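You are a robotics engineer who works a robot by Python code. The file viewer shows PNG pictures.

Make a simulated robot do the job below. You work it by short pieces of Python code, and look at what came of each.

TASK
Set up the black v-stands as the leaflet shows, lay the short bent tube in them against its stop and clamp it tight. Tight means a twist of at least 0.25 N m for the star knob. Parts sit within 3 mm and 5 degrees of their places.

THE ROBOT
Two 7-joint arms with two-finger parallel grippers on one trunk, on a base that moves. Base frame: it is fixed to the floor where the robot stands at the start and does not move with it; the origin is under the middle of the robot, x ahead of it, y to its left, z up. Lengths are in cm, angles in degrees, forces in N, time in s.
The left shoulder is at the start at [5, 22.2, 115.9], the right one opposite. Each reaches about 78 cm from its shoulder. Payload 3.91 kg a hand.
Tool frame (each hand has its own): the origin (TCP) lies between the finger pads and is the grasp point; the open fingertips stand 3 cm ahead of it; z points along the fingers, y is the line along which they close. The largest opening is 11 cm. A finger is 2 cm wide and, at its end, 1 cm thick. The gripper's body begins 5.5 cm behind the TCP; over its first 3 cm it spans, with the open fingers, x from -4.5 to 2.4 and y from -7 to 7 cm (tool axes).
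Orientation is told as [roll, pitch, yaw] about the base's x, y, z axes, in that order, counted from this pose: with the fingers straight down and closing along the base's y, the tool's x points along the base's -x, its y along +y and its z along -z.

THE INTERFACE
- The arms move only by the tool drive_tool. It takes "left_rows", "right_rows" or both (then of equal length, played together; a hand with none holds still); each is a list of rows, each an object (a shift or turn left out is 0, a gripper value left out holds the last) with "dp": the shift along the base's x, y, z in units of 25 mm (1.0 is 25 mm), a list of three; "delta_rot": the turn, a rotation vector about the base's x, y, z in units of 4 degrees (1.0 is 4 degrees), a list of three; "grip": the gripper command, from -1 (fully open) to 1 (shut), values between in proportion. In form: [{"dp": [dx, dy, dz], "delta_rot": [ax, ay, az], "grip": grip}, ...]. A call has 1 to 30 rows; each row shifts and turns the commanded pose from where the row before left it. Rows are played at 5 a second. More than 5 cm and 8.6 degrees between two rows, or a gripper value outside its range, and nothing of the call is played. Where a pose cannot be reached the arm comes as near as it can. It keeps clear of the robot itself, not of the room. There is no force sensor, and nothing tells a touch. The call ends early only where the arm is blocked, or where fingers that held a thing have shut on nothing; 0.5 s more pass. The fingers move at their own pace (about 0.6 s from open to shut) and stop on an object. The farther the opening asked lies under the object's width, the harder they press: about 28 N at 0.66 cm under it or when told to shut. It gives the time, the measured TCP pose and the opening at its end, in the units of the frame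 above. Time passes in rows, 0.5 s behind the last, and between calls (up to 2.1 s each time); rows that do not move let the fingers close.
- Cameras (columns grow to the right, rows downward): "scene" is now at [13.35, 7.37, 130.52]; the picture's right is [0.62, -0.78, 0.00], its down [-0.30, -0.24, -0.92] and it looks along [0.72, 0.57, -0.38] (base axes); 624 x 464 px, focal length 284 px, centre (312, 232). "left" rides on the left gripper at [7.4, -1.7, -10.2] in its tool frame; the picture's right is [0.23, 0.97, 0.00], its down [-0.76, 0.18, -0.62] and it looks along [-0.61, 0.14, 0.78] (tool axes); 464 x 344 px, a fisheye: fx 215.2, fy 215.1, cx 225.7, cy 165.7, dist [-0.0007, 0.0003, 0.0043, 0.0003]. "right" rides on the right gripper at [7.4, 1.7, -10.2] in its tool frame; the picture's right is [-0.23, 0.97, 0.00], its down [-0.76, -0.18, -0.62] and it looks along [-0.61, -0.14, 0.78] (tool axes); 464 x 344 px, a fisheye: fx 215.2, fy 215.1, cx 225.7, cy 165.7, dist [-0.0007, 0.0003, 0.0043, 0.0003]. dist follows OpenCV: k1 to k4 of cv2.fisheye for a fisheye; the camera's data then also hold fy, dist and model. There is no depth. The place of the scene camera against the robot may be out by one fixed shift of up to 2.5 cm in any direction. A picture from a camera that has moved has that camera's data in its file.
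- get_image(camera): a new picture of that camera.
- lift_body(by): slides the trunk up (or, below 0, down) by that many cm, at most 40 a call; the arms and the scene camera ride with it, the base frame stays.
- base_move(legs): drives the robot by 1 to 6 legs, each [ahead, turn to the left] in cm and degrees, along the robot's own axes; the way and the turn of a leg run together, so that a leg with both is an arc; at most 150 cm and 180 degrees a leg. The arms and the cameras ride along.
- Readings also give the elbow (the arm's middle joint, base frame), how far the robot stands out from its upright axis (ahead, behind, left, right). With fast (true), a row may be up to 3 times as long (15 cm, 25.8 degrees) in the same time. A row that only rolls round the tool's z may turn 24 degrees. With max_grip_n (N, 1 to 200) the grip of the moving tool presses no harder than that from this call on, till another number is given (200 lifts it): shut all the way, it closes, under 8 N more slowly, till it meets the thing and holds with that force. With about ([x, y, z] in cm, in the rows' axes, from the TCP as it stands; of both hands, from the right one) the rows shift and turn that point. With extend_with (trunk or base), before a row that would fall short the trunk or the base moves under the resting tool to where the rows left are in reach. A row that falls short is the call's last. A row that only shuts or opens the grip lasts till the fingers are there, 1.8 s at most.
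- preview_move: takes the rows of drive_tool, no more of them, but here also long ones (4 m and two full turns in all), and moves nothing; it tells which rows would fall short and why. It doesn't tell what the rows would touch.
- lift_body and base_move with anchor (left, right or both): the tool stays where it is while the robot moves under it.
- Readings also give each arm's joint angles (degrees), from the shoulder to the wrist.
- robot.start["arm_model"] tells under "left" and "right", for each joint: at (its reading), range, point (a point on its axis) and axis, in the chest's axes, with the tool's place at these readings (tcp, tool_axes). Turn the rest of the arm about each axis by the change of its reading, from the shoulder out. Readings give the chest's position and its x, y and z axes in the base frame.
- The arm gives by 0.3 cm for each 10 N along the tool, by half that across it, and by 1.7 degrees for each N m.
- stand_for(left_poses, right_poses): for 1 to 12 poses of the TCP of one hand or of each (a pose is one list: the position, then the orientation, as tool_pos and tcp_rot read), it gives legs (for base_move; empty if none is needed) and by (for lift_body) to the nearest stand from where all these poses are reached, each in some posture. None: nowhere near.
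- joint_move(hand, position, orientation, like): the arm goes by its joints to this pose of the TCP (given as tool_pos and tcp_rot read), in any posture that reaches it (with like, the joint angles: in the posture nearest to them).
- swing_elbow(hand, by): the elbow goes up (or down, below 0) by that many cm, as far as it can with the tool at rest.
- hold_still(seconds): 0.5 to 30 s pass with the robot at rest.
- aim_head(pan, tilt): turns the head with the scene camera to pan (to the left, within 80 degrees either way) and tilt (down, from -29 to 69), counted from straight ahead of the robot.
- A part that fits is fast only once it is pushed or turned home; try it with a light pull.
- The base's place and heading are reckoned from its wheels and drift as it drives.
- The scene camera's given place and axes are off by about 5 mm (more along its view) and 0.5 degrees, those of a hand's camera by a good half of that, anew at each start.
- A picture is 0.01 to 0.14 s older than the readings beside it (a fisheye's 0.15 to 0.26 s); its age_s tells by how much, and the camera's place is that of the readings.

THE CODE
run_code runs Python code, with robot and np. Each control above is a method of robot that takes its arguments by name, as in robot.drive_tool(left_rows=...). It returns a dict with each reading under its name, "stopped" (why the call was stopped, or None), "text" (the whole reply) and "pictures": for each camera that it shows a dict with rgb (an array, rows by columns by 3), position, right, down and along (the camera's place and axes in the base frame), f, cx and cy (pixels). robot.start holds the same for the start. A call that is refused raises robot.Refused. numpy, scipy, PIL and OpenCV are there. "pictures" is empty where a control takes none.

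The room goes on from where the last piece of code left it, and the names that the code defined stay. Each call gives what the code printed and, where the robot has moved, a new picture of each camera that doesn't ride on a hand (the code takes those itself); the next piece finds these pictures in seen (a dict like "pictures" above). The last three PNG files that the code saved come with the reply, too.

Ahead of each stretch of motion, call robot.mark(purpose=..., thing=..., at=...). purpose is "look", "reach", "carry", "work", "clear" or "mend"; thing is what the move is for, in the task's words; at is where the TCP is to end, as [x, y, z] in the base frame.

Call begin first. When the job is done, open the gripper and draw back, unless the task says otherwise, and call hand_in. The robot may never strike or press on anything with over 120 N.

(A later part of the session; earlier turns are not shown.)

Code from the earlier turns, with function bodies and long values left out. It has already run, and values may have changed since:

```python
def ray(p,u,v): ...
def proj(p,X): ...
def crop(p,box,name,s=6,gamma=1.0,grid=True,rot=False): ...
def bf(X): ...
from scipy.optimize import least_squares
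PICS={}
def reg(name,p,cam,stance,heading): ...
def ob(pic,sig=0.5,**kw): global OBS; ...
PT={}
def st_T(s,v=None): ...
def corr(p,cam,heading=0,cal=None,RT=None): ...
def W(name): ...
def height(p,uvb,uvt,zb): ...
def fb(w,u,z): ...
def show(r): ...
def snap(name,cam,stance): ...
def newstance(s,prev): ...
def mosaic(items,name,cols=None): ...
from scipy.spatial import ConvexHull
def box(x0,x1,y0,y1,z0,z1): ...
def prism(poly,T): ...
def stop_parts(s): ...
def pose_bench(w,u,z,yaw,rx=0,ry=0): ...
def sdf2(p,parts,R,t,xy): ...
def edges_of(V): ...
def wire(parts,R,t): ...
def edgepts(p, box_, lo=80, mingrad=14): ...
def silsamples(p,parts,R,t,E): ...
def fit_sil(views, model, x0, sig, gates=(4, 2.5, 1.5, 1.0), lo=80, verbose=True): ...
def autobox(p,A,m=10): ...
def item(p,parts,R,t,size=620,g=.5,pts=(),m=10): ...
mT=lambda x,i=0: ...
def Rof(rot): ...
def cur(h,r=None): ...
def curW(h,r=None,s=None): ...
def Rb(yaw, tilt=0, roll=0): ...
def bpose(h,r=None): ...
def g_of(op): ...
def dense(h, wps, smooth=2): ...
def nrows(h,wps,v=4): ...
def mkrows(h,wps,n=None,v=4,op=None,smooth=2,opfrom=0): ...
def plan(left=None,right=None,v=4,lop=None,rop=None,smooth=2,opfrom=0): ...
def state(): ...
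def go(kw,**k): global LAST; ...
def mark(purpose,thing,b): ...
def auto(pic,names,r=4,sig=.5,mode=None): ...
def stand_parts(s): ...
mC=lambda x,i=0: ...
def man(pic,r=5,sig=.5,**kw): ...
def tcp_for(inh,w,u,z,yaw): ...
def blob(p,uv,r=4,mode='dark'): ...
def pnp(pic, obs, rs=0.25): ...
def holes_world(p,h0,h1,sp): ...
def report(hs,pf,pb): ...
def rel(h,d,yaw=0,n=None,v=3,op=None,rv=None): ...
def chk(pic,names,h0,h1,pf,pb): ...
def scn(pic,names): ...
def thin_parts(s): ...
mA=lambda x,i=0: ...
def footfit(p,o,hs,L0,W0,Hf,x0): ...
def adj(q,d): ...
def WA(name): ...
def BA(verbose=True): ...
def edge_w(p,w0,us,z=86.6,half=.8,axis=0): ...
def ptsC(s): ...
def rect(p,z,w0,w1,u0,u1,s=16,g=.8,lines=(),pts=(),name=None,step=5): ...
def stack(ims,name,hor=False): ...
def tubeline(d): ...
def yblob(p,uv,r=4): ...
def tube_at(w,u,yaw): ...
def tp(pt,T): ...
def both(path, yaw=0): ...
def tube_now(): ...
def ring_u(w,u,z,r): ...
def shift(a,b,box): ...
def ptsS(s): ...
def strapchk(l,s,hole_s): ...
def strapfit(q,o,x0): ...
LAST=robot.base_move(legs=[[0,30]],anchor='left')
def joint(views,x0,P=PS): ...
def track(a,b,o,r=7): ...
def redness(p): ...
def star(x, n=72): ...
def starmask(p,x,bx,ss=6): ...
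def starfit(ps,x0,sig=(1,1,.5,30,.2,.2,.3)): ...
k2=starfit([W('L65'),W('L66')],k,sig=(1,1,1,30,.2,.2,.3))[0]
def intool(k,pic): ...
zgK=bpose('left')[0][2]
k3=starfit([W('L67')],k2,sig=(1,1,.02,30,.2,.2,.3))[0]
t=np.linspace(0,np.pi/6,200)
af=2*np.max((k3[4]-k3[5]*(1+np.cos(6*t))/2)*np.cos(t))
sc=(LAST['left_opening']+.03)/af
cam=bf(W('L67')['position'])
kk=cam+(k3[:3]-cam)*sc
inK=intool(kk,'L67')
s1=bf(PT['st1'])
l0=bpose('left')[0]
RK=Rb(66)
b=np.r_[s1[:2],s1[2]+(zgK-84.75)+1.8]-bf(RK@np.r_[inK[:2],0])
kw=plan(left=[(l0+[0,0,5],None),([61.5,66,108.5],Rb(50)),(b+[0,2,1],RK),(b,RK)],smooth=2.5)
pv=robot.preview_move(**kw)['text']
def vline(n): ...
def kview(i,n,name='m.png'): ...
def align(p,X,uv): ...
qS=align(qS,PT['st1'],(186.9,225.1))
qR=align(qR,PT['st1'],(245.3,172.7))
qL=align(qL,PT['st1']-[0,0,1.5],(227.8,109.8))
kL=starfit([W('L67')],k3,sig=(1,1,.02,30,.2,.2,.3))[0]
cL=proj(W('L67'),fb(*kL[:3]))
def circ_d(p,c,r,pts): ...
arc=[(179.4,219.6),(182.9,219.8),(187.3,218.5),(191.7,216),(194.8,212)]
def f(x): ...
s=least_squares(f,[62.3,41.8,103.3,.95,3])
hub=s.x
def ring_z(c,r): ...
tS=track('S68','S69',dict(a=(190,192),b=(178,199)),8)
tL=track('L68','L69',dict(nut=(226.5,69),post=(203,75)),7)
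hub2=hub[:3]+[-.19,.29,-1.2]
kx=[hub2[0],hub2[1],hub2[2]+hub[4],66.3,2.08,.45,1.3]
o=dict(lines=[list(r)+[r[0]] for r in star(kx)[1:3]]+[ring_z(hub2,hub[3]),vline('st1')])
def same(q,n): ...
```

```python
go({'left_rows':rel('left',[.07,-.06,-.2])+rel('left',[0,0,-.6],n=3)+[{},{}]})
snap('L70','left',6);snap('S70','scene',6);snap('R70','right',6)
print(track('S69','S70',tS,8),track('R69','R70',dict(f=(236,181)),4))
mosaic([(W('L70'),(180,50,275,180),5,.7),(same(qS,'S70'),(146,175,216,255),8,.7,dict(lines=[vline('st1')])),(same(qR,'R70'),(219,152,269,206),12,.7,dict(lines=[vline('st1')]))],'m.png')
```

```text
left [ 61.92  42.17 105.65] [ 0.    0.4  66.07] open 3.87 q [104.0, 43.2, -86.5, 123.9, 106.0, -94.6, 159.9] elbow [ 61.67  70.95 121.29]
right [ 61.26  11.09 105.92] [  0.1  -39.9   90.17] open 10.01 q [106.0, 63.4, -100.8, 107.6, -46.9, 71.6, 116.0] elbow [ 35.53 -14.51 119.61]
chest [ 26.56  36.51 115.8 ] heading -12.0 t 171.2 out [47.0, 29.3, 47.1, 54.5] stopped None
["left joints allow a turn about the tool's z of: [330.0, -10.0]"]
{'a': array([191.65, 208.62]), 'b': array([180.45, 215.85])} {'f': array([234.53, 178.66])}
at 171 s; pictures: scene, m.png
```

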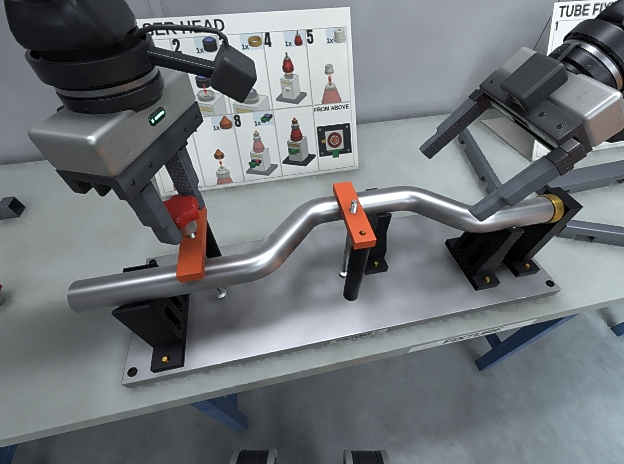

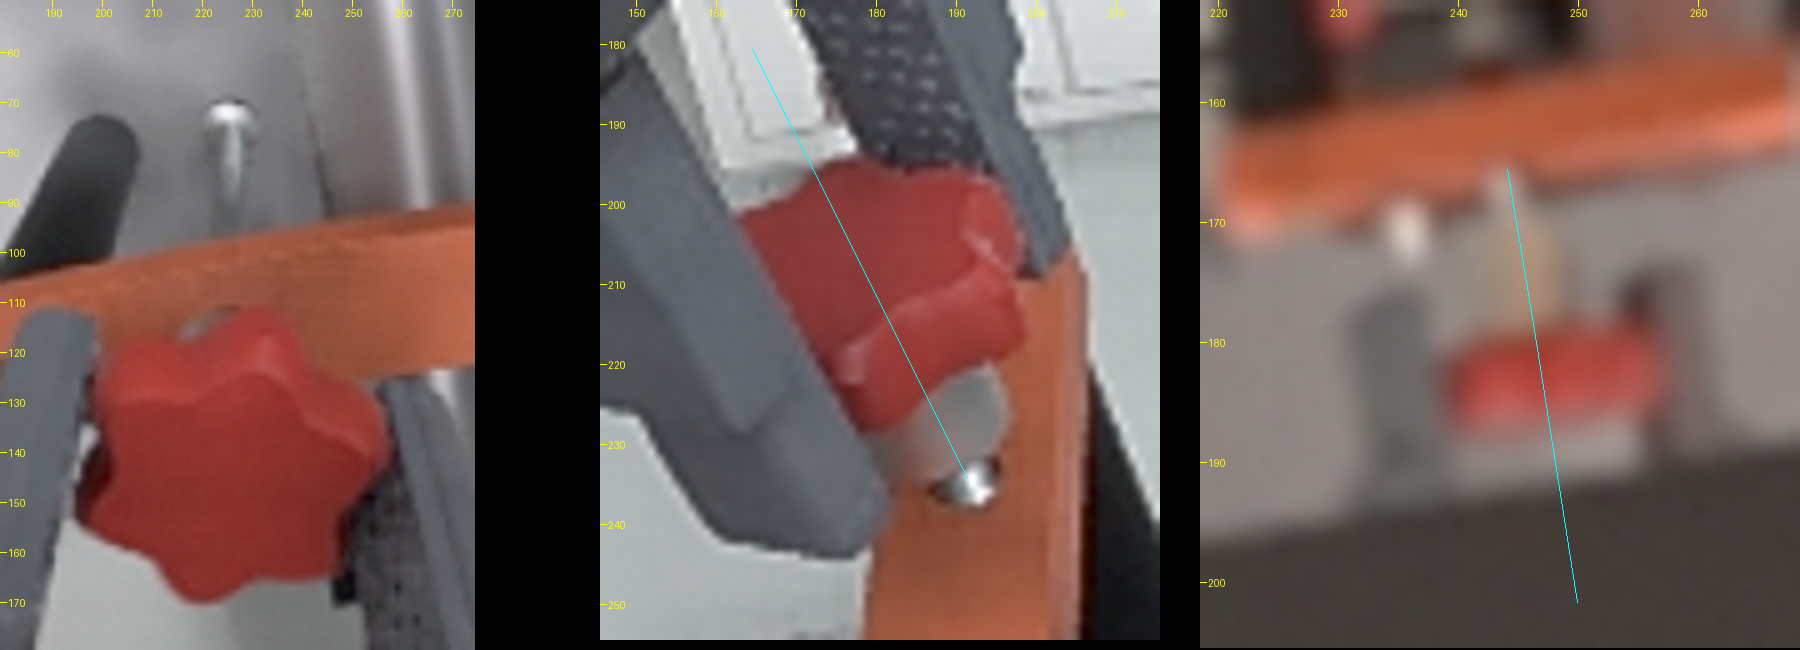

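```python
import inspect
state()
print(LAST['text'])
```

```text
left [ 61.92  42.17 105.65] [ 0.    0.4  66.07] open 3.87 q [104.0, 43.2, -86.5, 123.9, 106.0, -94.6, 159.9] elbow [ 61.67  70.95 121.29]
right [ 61.26  11.09 105.92] [  0.1  -39.9   90.17] open 10.01 q [106.0, 63.4, -100.8, 107.6, -46.9, 71.6, 116.0] elbow [ 35.53 -14.51 119.61]
chest [ 26.56  36.51 115.8 ] heading -12.0 t 171.2 out [47.0, 29.3, 47.1, 54.5] stopped None
time: 171.2
left_tool_pos: [52.59, 52.85, 105.65]
left_tcp_rot: [0.0, 0.4, 76.4]
left_opening: 3.87
left_joint angles: [104.0, 43.2, -86.5, 123.9, 106.0, -94.6, 159.9]
left_elbow: [47.18, 81.12, 121.29]
right_tool_pos: [57.51, 22.15, 105.92]
right_tcp_rot: [0.1, -39.9, 100.5]
right_opening: 10.01
right_joint angles: [106.0, 63.4, -100.8, 107.6, -46.9, 71.6, 116.0]
right_elbow: [36.79, -7.65, 119.61]
left joints allow a turn about the tool's z of: [330.0, -10.0]
trunk travel left (down, up): [-40.0, 8.2]
robot x, y, heading: [18.72, 40.86, -1.7]
stands out: [47.0, 29.3, 47.1, 54.5]
chest position: [18.82, 40.94, 115.8]
chest axes: [[0.9996, -0.0299, -0.0001], [0.0299, 0.9996, 0.0003], [0.0001, -0.0003, 1.0]]
head pan, tilt: [-0.1, 50.1]
at 171 s; pictures: none, as the robot has not moved
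```

```python
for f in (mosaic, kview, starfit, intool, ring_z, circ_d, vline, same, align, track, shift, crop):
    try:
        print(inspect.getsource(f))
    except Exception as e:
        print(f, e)
print([k for k in PICS if k.endswith('70') or k.endswith('69')])
from PIL import Image
Image.fromarray(PICS['S70']['rgb']).resize((1248,928)).save('a.png')
Image.fromarray(PICS['R70']['rgb']).resize((928,688)).save('b.png')
Image.fromarray(PICS['L70']['rgb']).resize((928,688)).save('c.png')
```

```text
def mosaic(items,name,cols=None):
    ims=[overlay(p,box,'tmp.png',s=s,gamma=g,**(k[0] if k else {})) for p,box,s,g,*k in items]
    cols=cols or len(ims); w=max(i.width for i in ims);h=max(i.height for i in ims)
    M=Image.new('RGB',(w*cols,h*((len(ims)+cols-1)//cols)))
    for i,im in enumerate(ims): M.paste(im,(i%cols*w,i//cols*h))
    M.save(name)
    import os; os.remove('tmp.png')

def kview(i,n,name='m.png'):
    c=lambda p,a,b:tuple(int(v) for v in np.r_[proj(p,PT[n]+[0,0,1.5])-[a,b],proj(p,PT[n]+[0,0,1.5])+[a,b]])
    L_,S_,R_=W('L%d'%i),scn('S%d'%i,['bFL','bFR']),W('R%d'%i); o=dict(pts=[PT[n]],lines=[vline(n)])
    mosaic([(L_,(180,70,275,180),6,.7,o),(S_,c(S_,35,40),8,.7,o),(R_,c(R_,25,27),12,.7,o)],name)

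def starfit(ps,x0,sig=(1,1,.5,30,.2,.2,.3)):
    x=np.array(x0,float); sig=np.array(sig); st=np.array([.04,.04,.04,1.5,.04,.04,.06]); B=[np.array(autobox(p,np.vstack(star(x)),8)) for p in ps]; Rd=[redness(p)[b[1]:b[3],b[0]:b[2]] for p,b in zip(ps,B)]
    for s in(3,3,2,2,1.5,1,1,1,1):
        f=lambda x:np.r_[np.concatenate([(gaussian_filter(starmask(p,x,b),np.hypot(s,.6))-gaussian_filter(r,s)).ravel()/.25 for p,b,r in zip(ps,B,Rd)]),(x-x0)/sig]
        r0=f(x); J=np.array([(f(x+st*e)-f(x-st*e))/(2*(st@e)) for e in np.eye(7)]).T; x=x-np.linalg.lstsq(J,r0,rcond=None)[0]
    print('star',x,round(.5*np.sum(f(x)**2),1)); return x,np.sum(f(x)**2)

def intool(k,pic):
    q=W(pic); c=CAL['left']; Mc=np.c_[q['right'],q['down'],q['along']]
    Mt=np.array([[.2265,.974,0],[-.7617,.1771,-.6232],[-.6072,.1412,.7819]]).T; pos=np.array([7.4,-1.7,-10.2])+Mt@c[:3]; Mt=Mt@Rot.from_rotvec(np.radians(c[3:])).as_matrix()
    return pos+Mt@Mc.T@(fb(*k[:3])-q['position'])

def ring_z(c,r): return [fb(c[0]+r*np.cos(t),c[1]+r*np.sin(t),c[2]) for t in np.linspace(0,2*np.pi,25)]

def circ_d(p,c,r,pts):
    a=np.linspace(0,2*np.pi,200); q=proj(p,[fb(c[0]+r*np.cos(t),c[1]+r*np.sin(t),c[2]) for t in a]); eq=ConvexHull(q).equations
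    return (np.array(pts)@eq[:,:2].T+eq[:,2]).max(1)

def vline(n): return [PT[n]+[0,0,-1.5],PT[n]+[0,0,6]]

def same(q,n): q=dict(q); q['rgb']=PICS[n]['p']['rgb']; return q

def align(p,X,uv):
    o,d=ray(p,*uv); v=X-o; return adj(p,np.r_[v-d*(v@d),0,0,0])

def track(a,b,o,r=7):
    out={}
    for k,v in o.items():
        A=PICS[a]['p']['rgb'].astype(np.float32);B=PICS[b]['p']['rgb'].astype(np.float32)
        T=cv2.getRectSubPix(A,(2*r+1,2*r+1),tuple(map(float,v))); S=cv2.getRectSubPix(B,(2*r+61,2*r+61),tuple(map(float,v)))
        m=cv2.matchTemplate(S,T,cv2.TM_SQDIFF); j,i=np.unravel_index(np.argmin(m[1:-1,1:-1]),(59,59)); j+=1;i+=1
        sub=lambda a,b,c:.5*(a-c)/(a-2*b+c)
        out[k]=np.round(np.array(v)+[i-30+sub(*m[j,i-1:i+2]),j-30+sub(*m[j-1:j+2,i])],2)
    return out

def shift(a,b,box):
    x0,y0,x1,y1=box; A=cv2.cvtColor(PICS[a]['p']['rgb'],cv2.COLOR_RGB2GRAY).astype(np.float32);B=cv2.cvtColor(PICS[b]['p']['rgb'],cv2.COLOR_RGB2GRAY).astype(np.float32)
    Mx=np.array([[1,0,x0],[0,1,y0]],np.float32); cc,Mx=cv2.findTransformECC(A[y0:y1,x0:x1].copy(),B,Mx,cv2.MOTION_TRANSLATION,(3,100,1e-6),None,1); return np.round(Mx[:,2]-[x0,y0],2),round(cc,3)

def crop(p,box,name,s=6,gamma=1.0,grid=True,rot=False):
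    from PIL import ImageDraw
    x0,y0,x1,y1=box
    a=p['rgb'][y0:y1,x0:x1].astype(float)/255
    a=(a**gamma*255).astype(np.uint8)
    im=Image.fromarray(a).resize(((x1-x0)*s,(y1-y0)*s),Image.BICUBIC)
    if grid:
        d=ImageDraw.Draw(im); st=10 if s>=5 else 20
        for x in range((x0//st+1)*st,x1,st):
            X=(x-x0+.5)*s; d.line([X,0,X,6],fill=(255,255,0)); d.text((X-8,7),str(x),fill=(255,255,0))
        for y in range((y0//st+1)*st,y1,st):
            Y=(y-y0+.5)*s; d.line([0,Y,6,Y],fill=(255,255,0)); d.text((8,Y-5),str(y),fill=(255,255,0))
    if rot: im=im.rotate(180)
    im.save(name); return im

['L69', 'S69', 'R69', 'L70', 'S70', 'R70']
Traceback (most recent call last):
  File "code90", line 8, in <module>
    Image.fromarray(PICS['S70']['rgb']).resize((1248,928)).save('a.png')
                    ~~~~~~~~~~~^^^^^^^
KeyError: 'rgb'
at 171 s; pictures: none, as the robot has not moved
```

```python
Image.fromarray(PICS['S70']['p']['rgb']).resize((1248,928)).save('a.png')
Image.fromarray(PICS['R70']['p']['rgb']).resize((928,688)).save('b.png')
kview(70,'st1','c.png')
```

```text
pnp S70 [ 0.03 -0.    0.01  0.   -0.01 -0.02] res [-0. -0.  0.  0.]
at 171 s; pictures: a.png, b.png, c.png
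```

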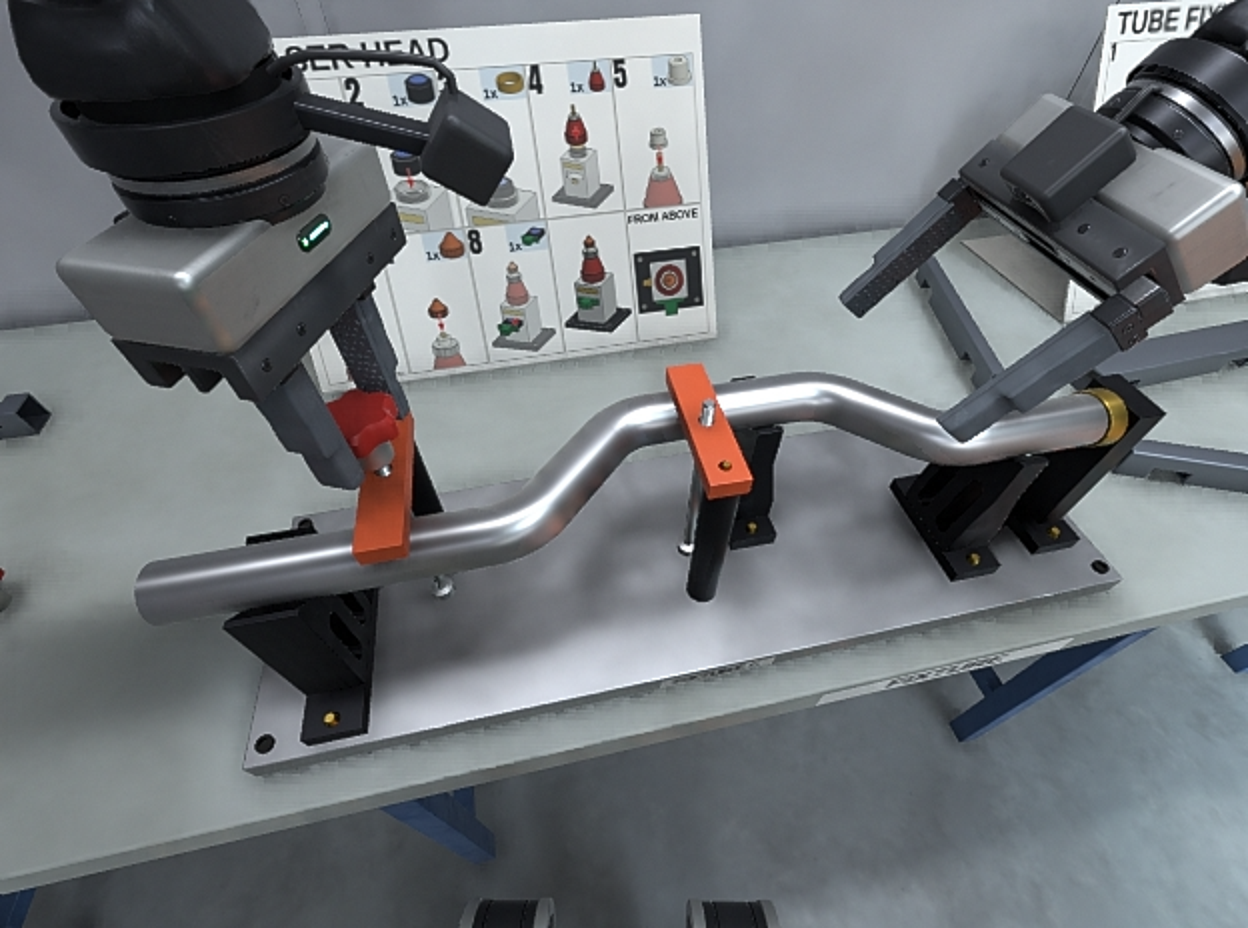

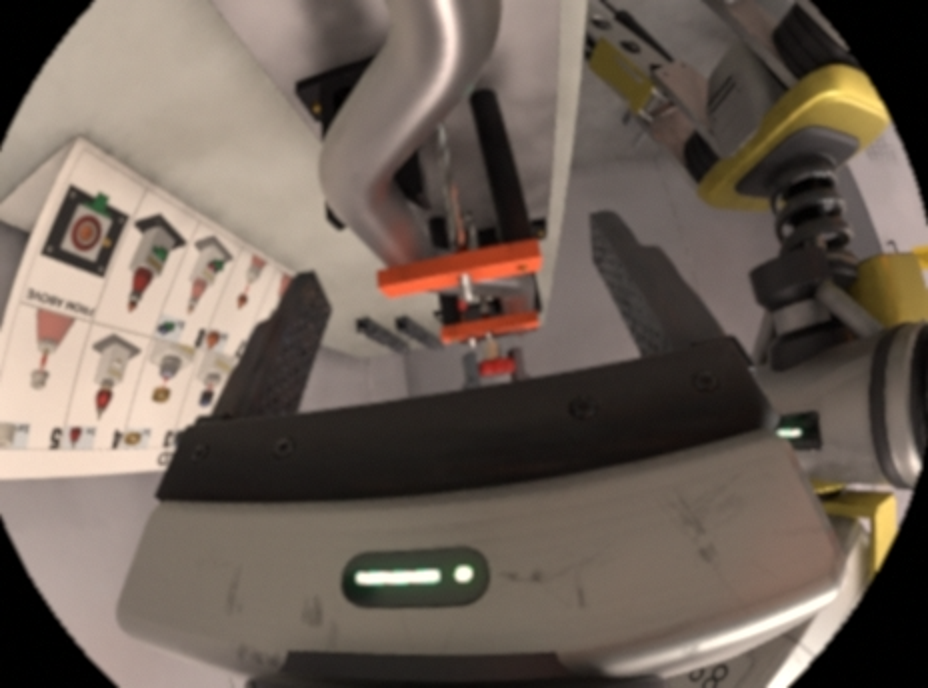

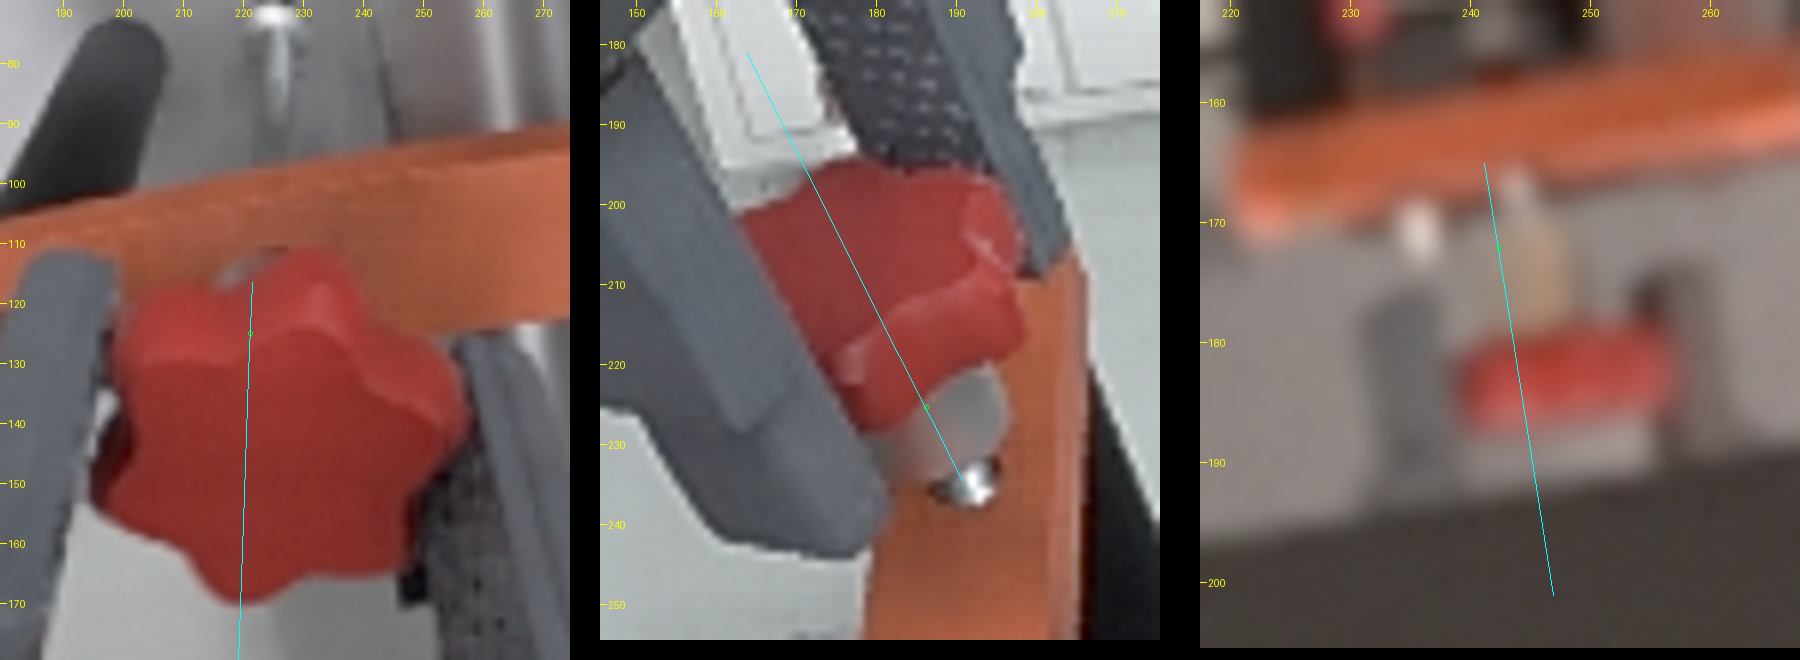

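```python
def roll(a,step=24):
    n=int(np.ceil(abs(a)/step-1e-9)); return [{'delta_rot':[0.,0.,float(a/4/n)]} for _ in range(n)]
kw={'left_rows':rel('left',[0,0,-0.15])+roll(-120,20)+[{}]}
print(robot.preview_move(**kw)['text'])
mark('work','star knob',[61.92,42.17,105.5])
go(kw)
snap('L71','left',6);snap('S71','scene',6);snap('R71','right',6)
kview(71,'st1','c.png')
```

```text
every row is in reach
left [ 61.94  42.1  105.4 ] [ -0.3   -0.2  -54.03] open 3.87 q [96.1, 42.2, -78.2, 123.8, 102.9, -100.2, 41.3] elbow [ 62.76  70.4  118.65]
right [ 61.25  11.07 105.93] [  0.1  -39.9   90.17] open 10.01 q [106.1, 63.3, -100.7, 107.6, -46.9, 71.6, 116.0] elbow [ 35.53 -14.51 119.61]
chest [ 26.63  36.44 115.86] heading -12.0 t 173.1 out [47.0, 29.3, 47.1, 54.6] stopped None
["left joints allow a turn about the tool's z of: [210.0, -130.0]"]
pnp S71 [ 0.02 -0.01  0.02  0.   -0.01 -0.02] res [-0. -0.  0.  0.]
at 173 s; pictures: scene, c.png
```

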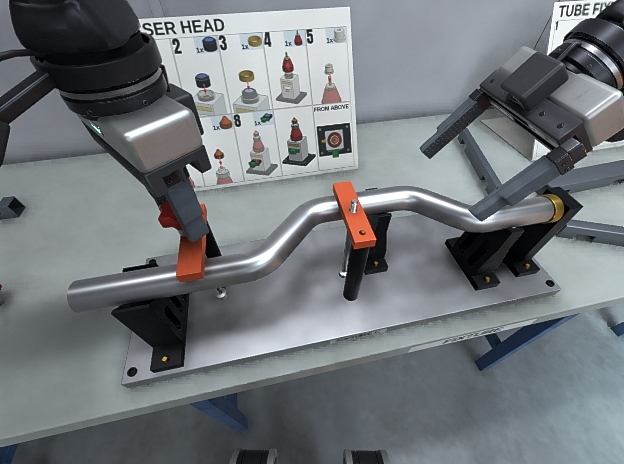

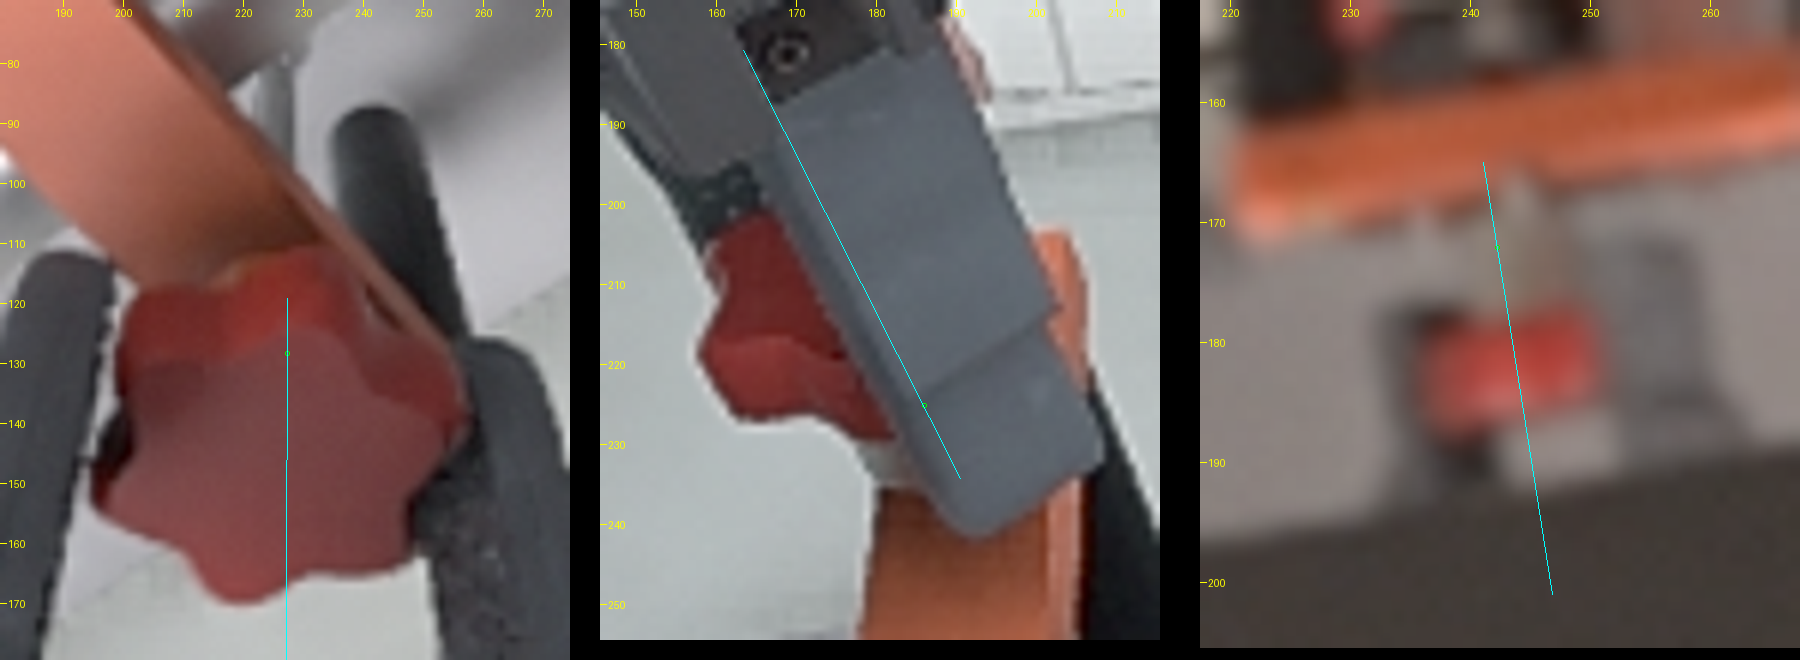

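```python
go({'left_rows':rel('left',[0,0,-0.3])+[{}]})
snap('L72','left',6);snap('S72','scene',6);snap('R72','right',6)
kview(72,'st1','c.png')
```

```text
left [ 61.95  42.03 105.04] [ -0.3   -0.1  -53.93] open 3.87 q [95.9, 42.2, -78.5, 124.1, 102.5, -100.0, 41.6] elbow [ 62.88  70.65 118.49]
right [ 61.37  10.97 105.9 ] [  0.1  -39.9   90.07] open 10.01 q [106.1, 63.3, -100.7, 107.6, -46.9, 71.6, 116.0] elbow [ 35.53 -14.51 119.61]
chest [ 26.67  36.4  115.86] heading -12.0 t 173.7 out [47.0, 29.3, 47.0, 54.6] stopped None
["left joints allow a turn about the tool's z of: [210.0, -130.0]"]
pnp S72 [ 0.02 -0.    0.02  0.   -0.01 -0.01] res [-0. -0.  0.  0.]
at 174 s; pictures: scene, c.png
```

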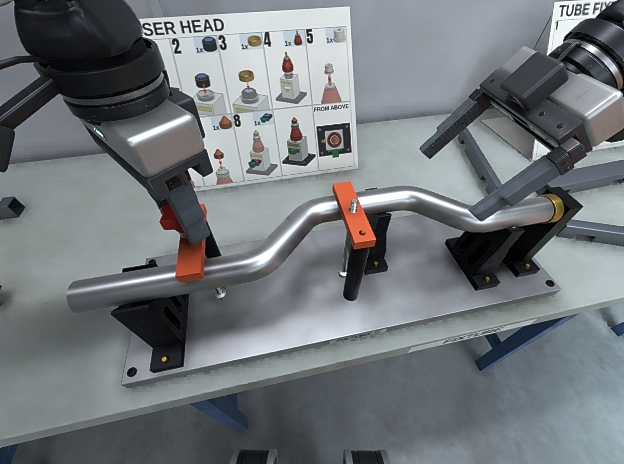

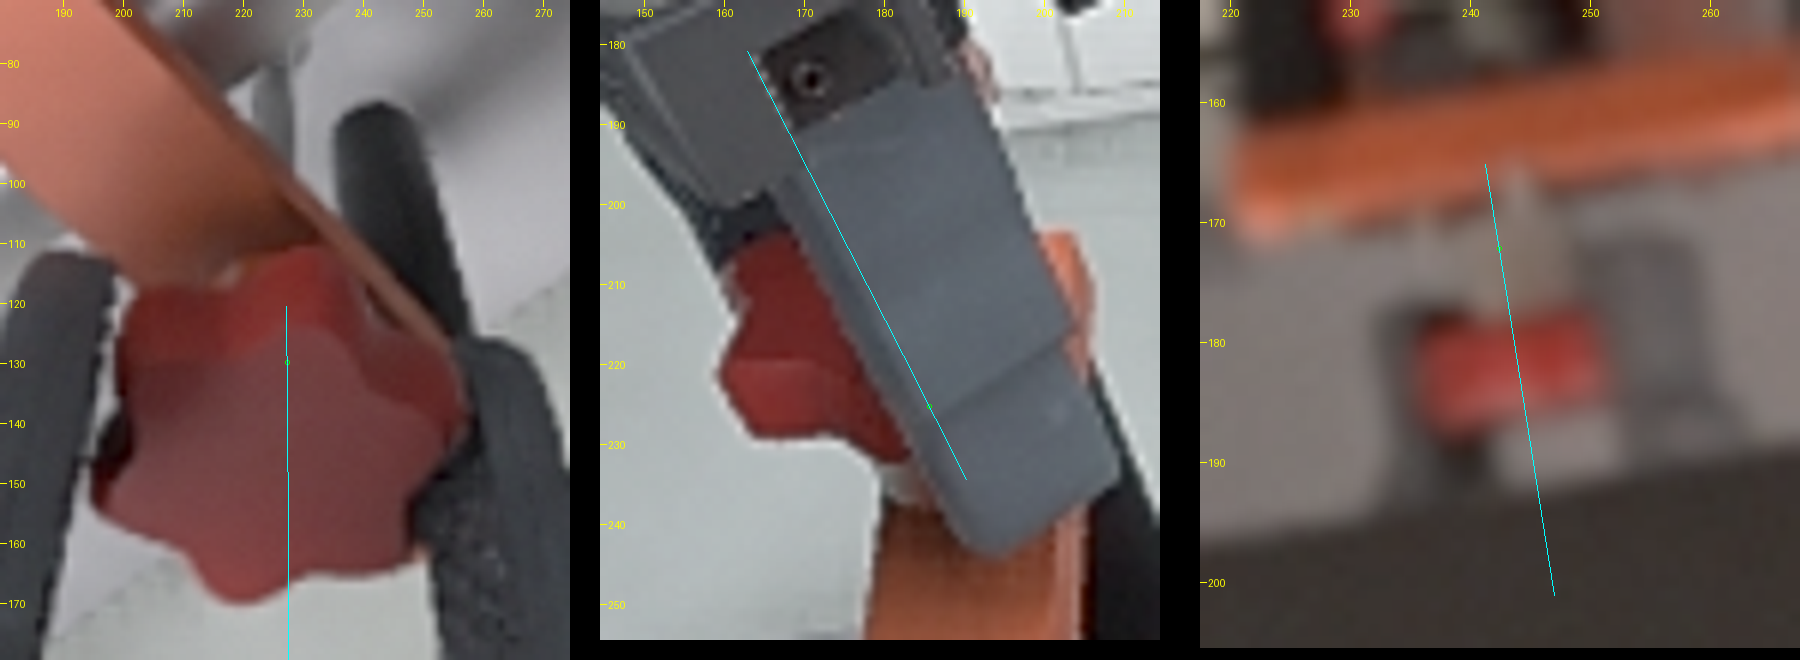

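```python
mark('work','star knob',[61.92,42.1,104.7])
go({'left_rows':rel('left',[0,0,-0.35])+[{},{}]})
snap('L73','left',6);snap('S73','scene',6);snap('R73','right',6)
kview(73,'st1','c.png')
```

```text
left [ 61.95  42.03 105.03] [ -0.3   -0.2  -53.93] open 3.87 q [95.7, 42.1, -78.5, 124.0, 102.4, -100.0, 41.6] elbow [ 62.96  70.61 118.48]
right [ 61.38  11.15 105.94] [  0.1  -39.9   90.17] open 10.01 q [106.0, 63.4, -100.8, 107.6, -46.9, 71.6, 116.0] elbow [ 35.53 -14.51 119.61]
chest [ 26.59  36.44 115.87] heading -12.0 t 174.3 out [46.9, 29.3, 47.0, 54.6] stopped None
["left joints allow a turn about the tool's z of: [210.0, -130.0]"]
pnp S73 [ 0.02 -0.01  0.02  0.   -0.01 -0.02] res [-0. -0.  0.  0.]
at 174 s; pictures: scene, c.png
```

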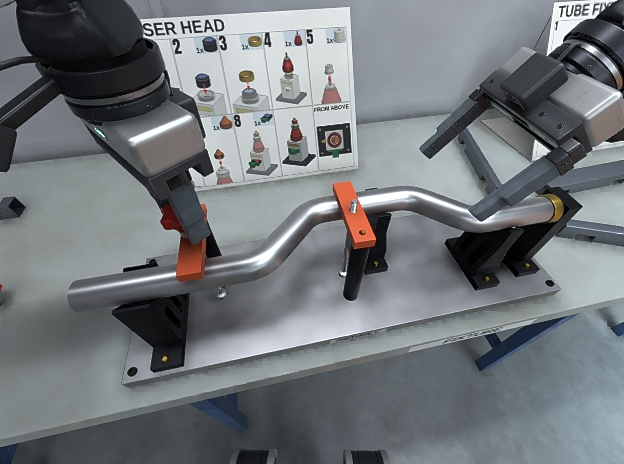

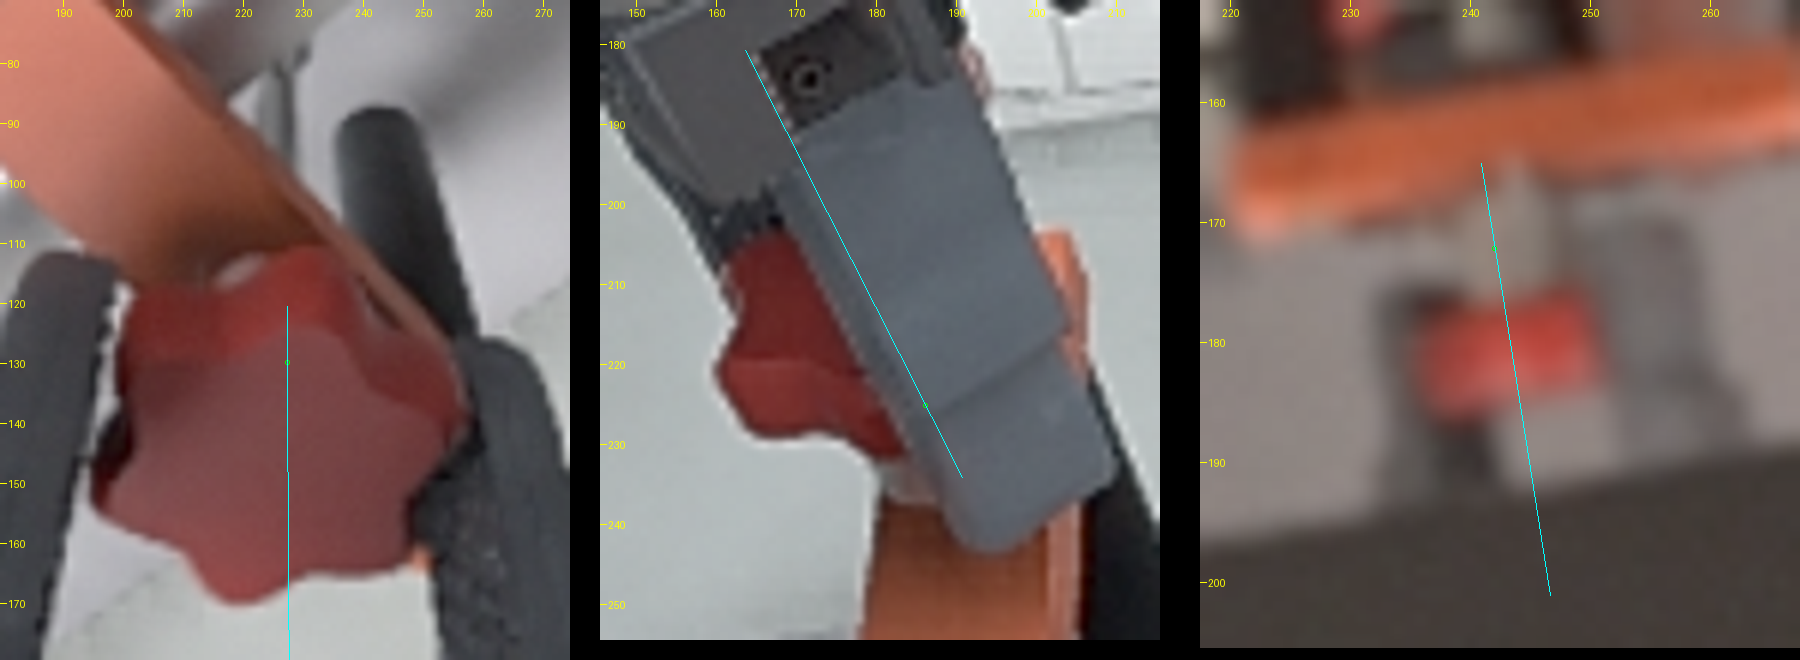

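```python
YC=-54.0   # commanded bench yaw
def wrap(a): return (a+180)%360-180
def turn(a,step=20,settle=1):
    global YC
    go({'left_rows':roll(a,step)+[{}]*settle}); YC+=a
    p,e=bpose('left'); lag=wrap(e[2]-YC); print('>>> z',round(p[2],2),'lag',round(lag,2),'open',LAST['left_opening']); return lag
turn(-100)
snap('L74','left',6);snap('S74','scene',6);snap('R74','right',6)
kview(74,'st1','c.png')
```

```text
left [ 61.88  42.   105.12] [   0.     -0.1  -154.03] open 3.87 q [94.1, 41.8, -76.9, 124.2, 101.6, -101.3, -58.0] elbow [ 62.83  70.42 117.9 ]
right [ 61.39  11.12 105.97] [  0.1  -39.9   90.17] open 10.01 q [106.0, 63.4, -100.8, 107.6, -46.9, 71.5, 116.0] elbow [ 35.95 -14.64 119.62]
chest [ 26.53  36.41 115.85] heading -12.0 t 175.8 out [46.9, 29.3, 47.0, 54.6] stopped None
["left joints allow a turn about the tool's z of: [110.0, -230.0]"]
>>> z 105.12 lag -0.03 open 3.87
pnp S74 [ 0.02 -0.    0.01  0.   -0.01 -0.02] res [-0. -0.  0.  0.]
at 176 s; pictures: scene, c.png
```

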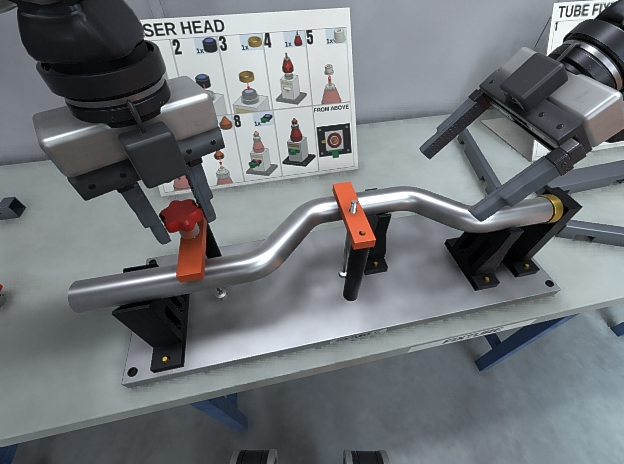

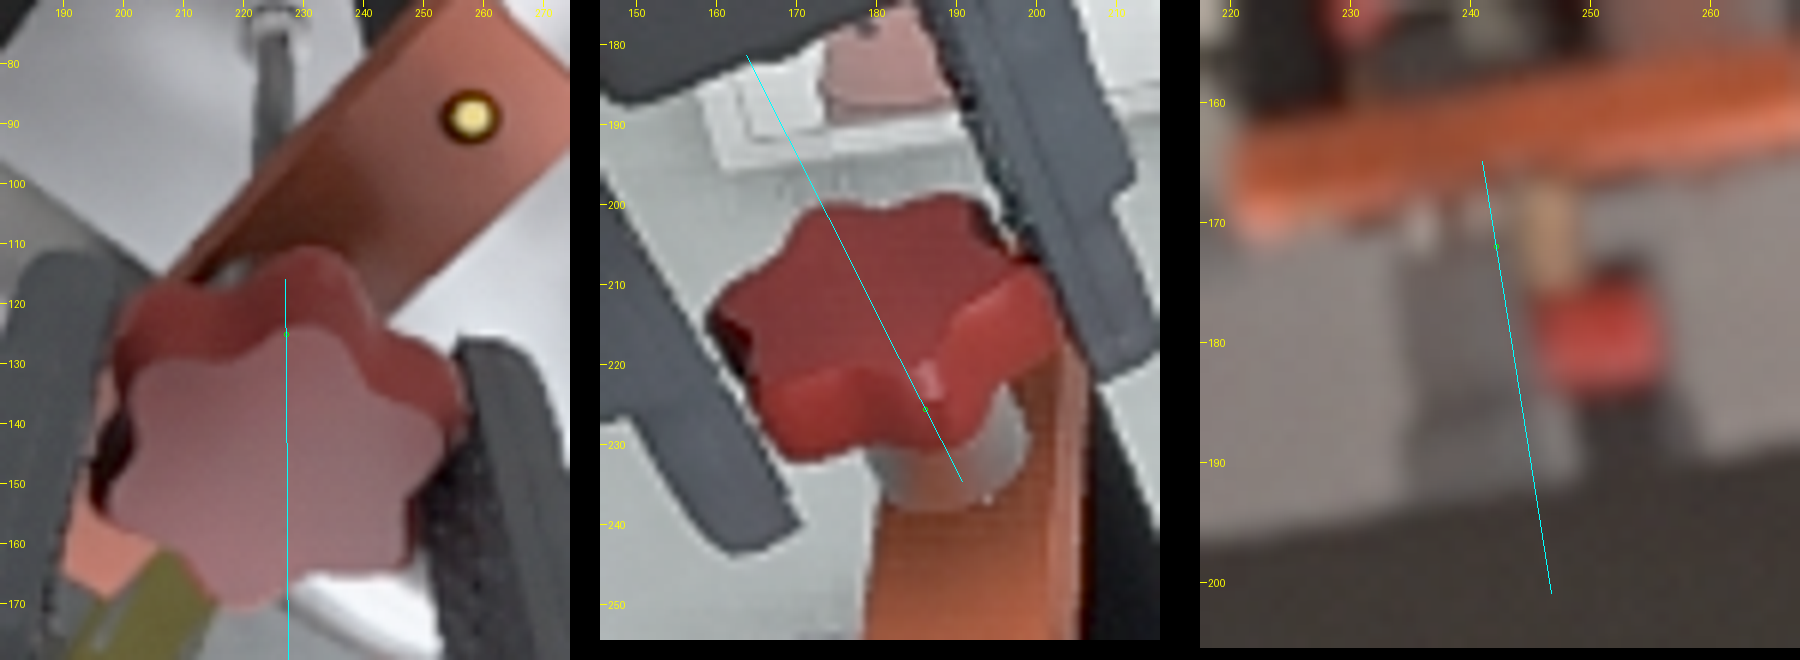

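```python
turn(-100,settle=2)
snap('L75','left',6);snap('S75','scene',6);snap('R75','right',6)
kview(75,'st1','c.png')
```

```text
left [ 61.9   42.05 105.08] [ -0.1    0.1  106.17] open 3.87 q [92.3, 41.5, -74.6, 124.2, 101.0, -102.9, -157.7] elbow [ 62.83  70.37 117.08]
right [ 61.4   11.14 105.96] [  0.1  -39.9   90.17] open 10.01 q [106.2, 63.3, -100.7, 107.6, -46.8, 71.7, 116.1] elbow [ 35.84 -14.29 119.65]
chest [ 26.58  36.43 115.73] heading -12.0 t 177.3 out [46.9, 29.3, 47.0, 54.6] stopped None
["left joints allow a turn about the tool's z of: [10.0, -360.0]"]
>>> z 105.08 lag 0.17 open 3.87
pnp S75 [ 0.03 -0.    0.01  0.   -0.01 -0.01] res [-0. -0.  0.  0.]
at 177 s; pictures: scene, c.png
```

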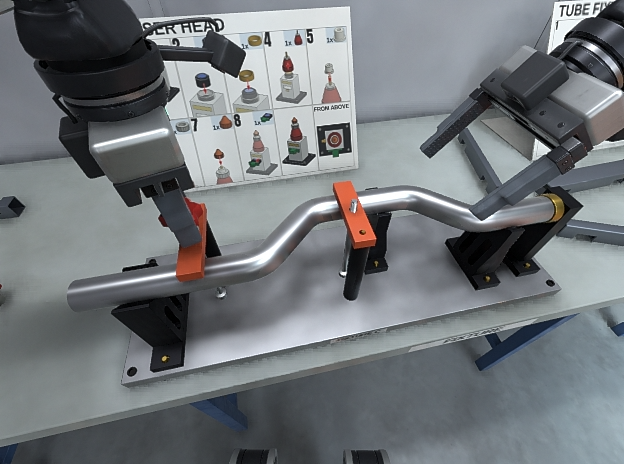

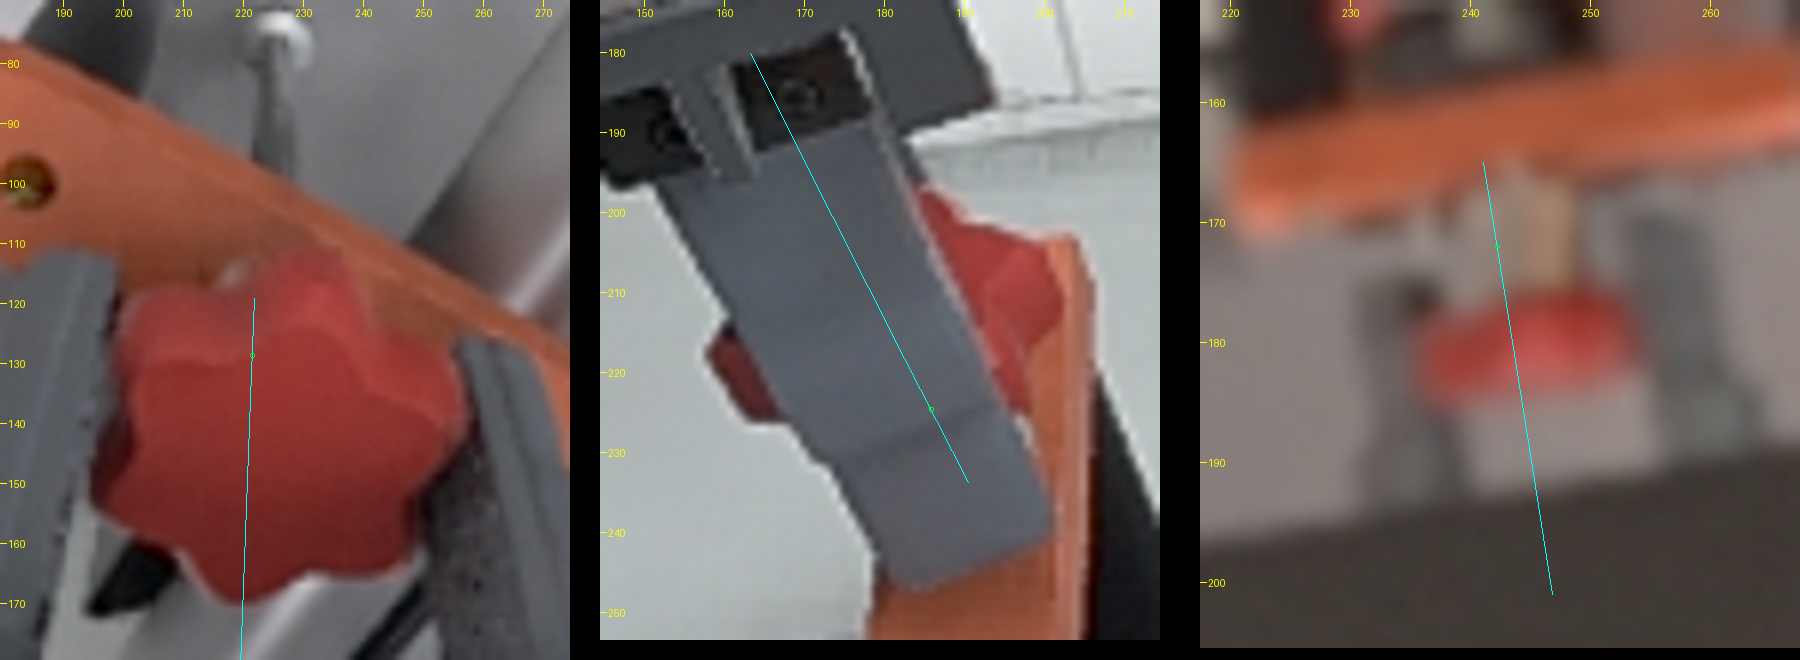

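```python
kw={'left_rows':[{'grip':g_of(5.6)}]+roll(300)+[{},{}]}
print(robot.preview_move(**kw)['text'])
go(kw); YC+=300
snap('L76','left',6);snap('S76','scene',6);snap('R76','right',6)
kview(76,'st1','c.png')
```

```text
every row is in reach
left [ 61.97  42.21 104.78] [ 0.4   0.1  46.47] open 5.58 q [110.9, 42.7, -96.0, 124.1, 107.6, -88.5, 138.8] elbow [ 61.38  71.12 124.08]
right [ 61.42  11.19 105.95] [  0.1  -39.8   90.07] open 10.01 q [106.0, 63.4, -100.8, 107.6, -46.9, 71.6, 116.0] elbow [ 35.84 -14.29 119.65]
chest [ 26.67  36.41 115.88] heading -12.0 t 180.9 out [47.0, 29.3, 47.1, 54.5] stopped None
["left joints allow a turn about the tool's z of: [310.0, -60.0]"]
pnp S76 [ 0.02 -0.01  0.02  0.   -0.01 -0.02] res [-0. -0.  0.  0.]
at 181 s; pictures: scene, c.png
```

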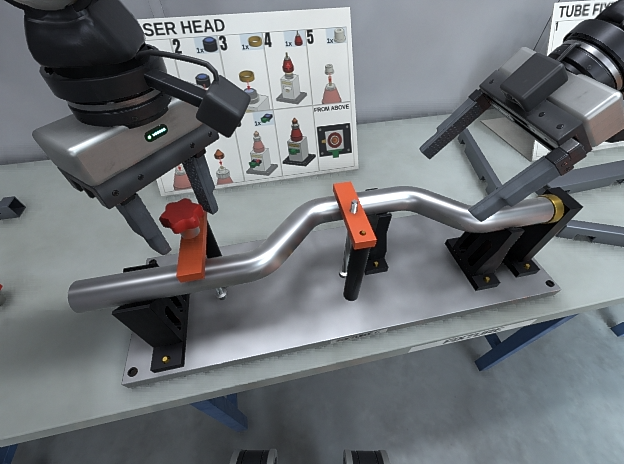

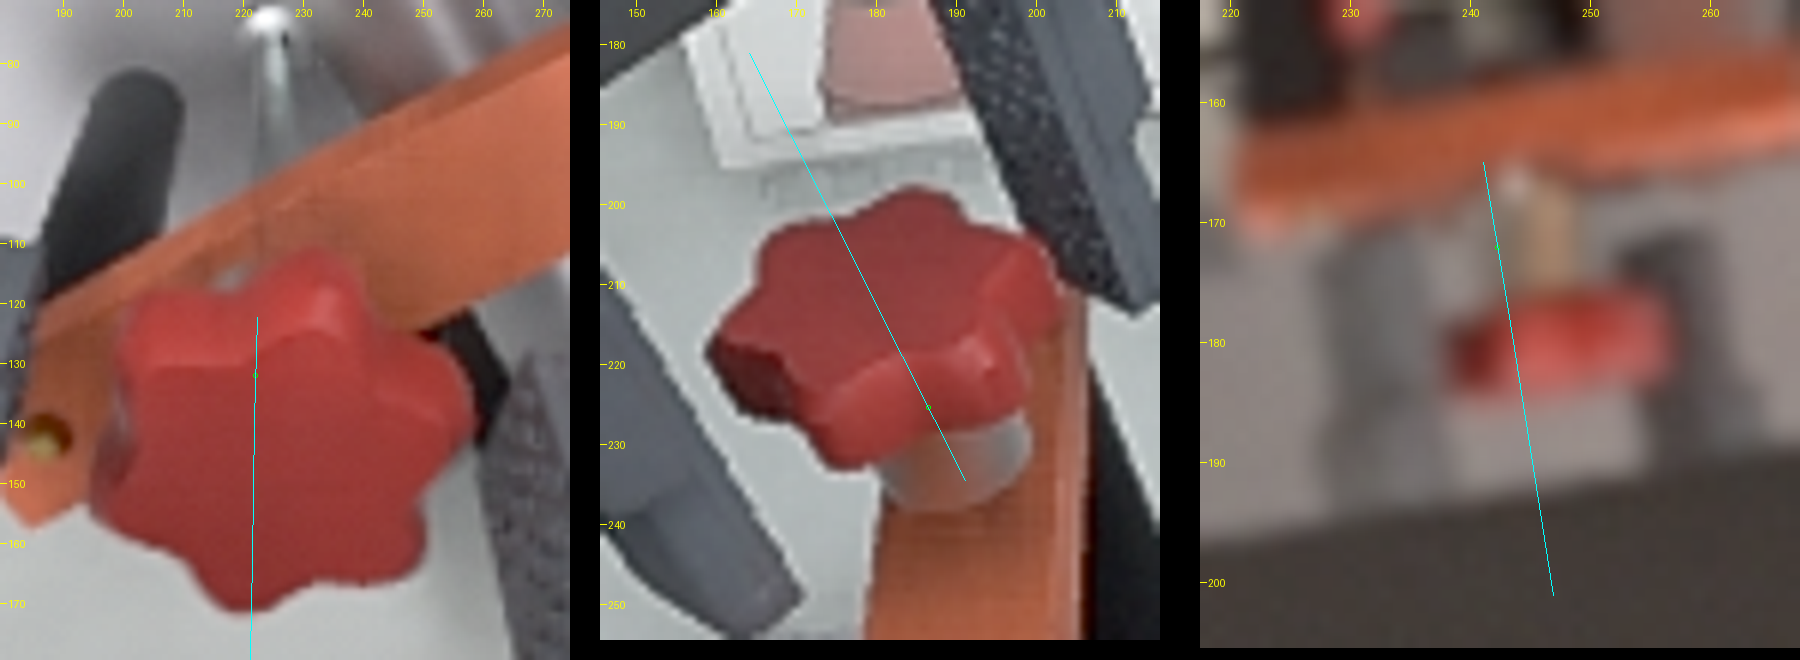

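```python
S_=scn('S76',['bFL','bFR'])
x76,_=starfit([S_],[62.2,42.08,104.0,46,2.07,.44,1.3],sig=(.01,.01,1,30,.05,.05,.05))
mosaic([(W('R76'),(228,155,265,190),24,.8),(S_,(170,215,210,250),24,.8)],'c.png')
```

```text
pnp S76 [ 0.02 -0.01  0.02  0.   -0.01 -0.02] res [-0. -0.  0.  0.]
star [ 62.24  41.98 103.89  48.82   2.07   0.32   1.38] 1475.7
at 181 s; pictures: c.png
```

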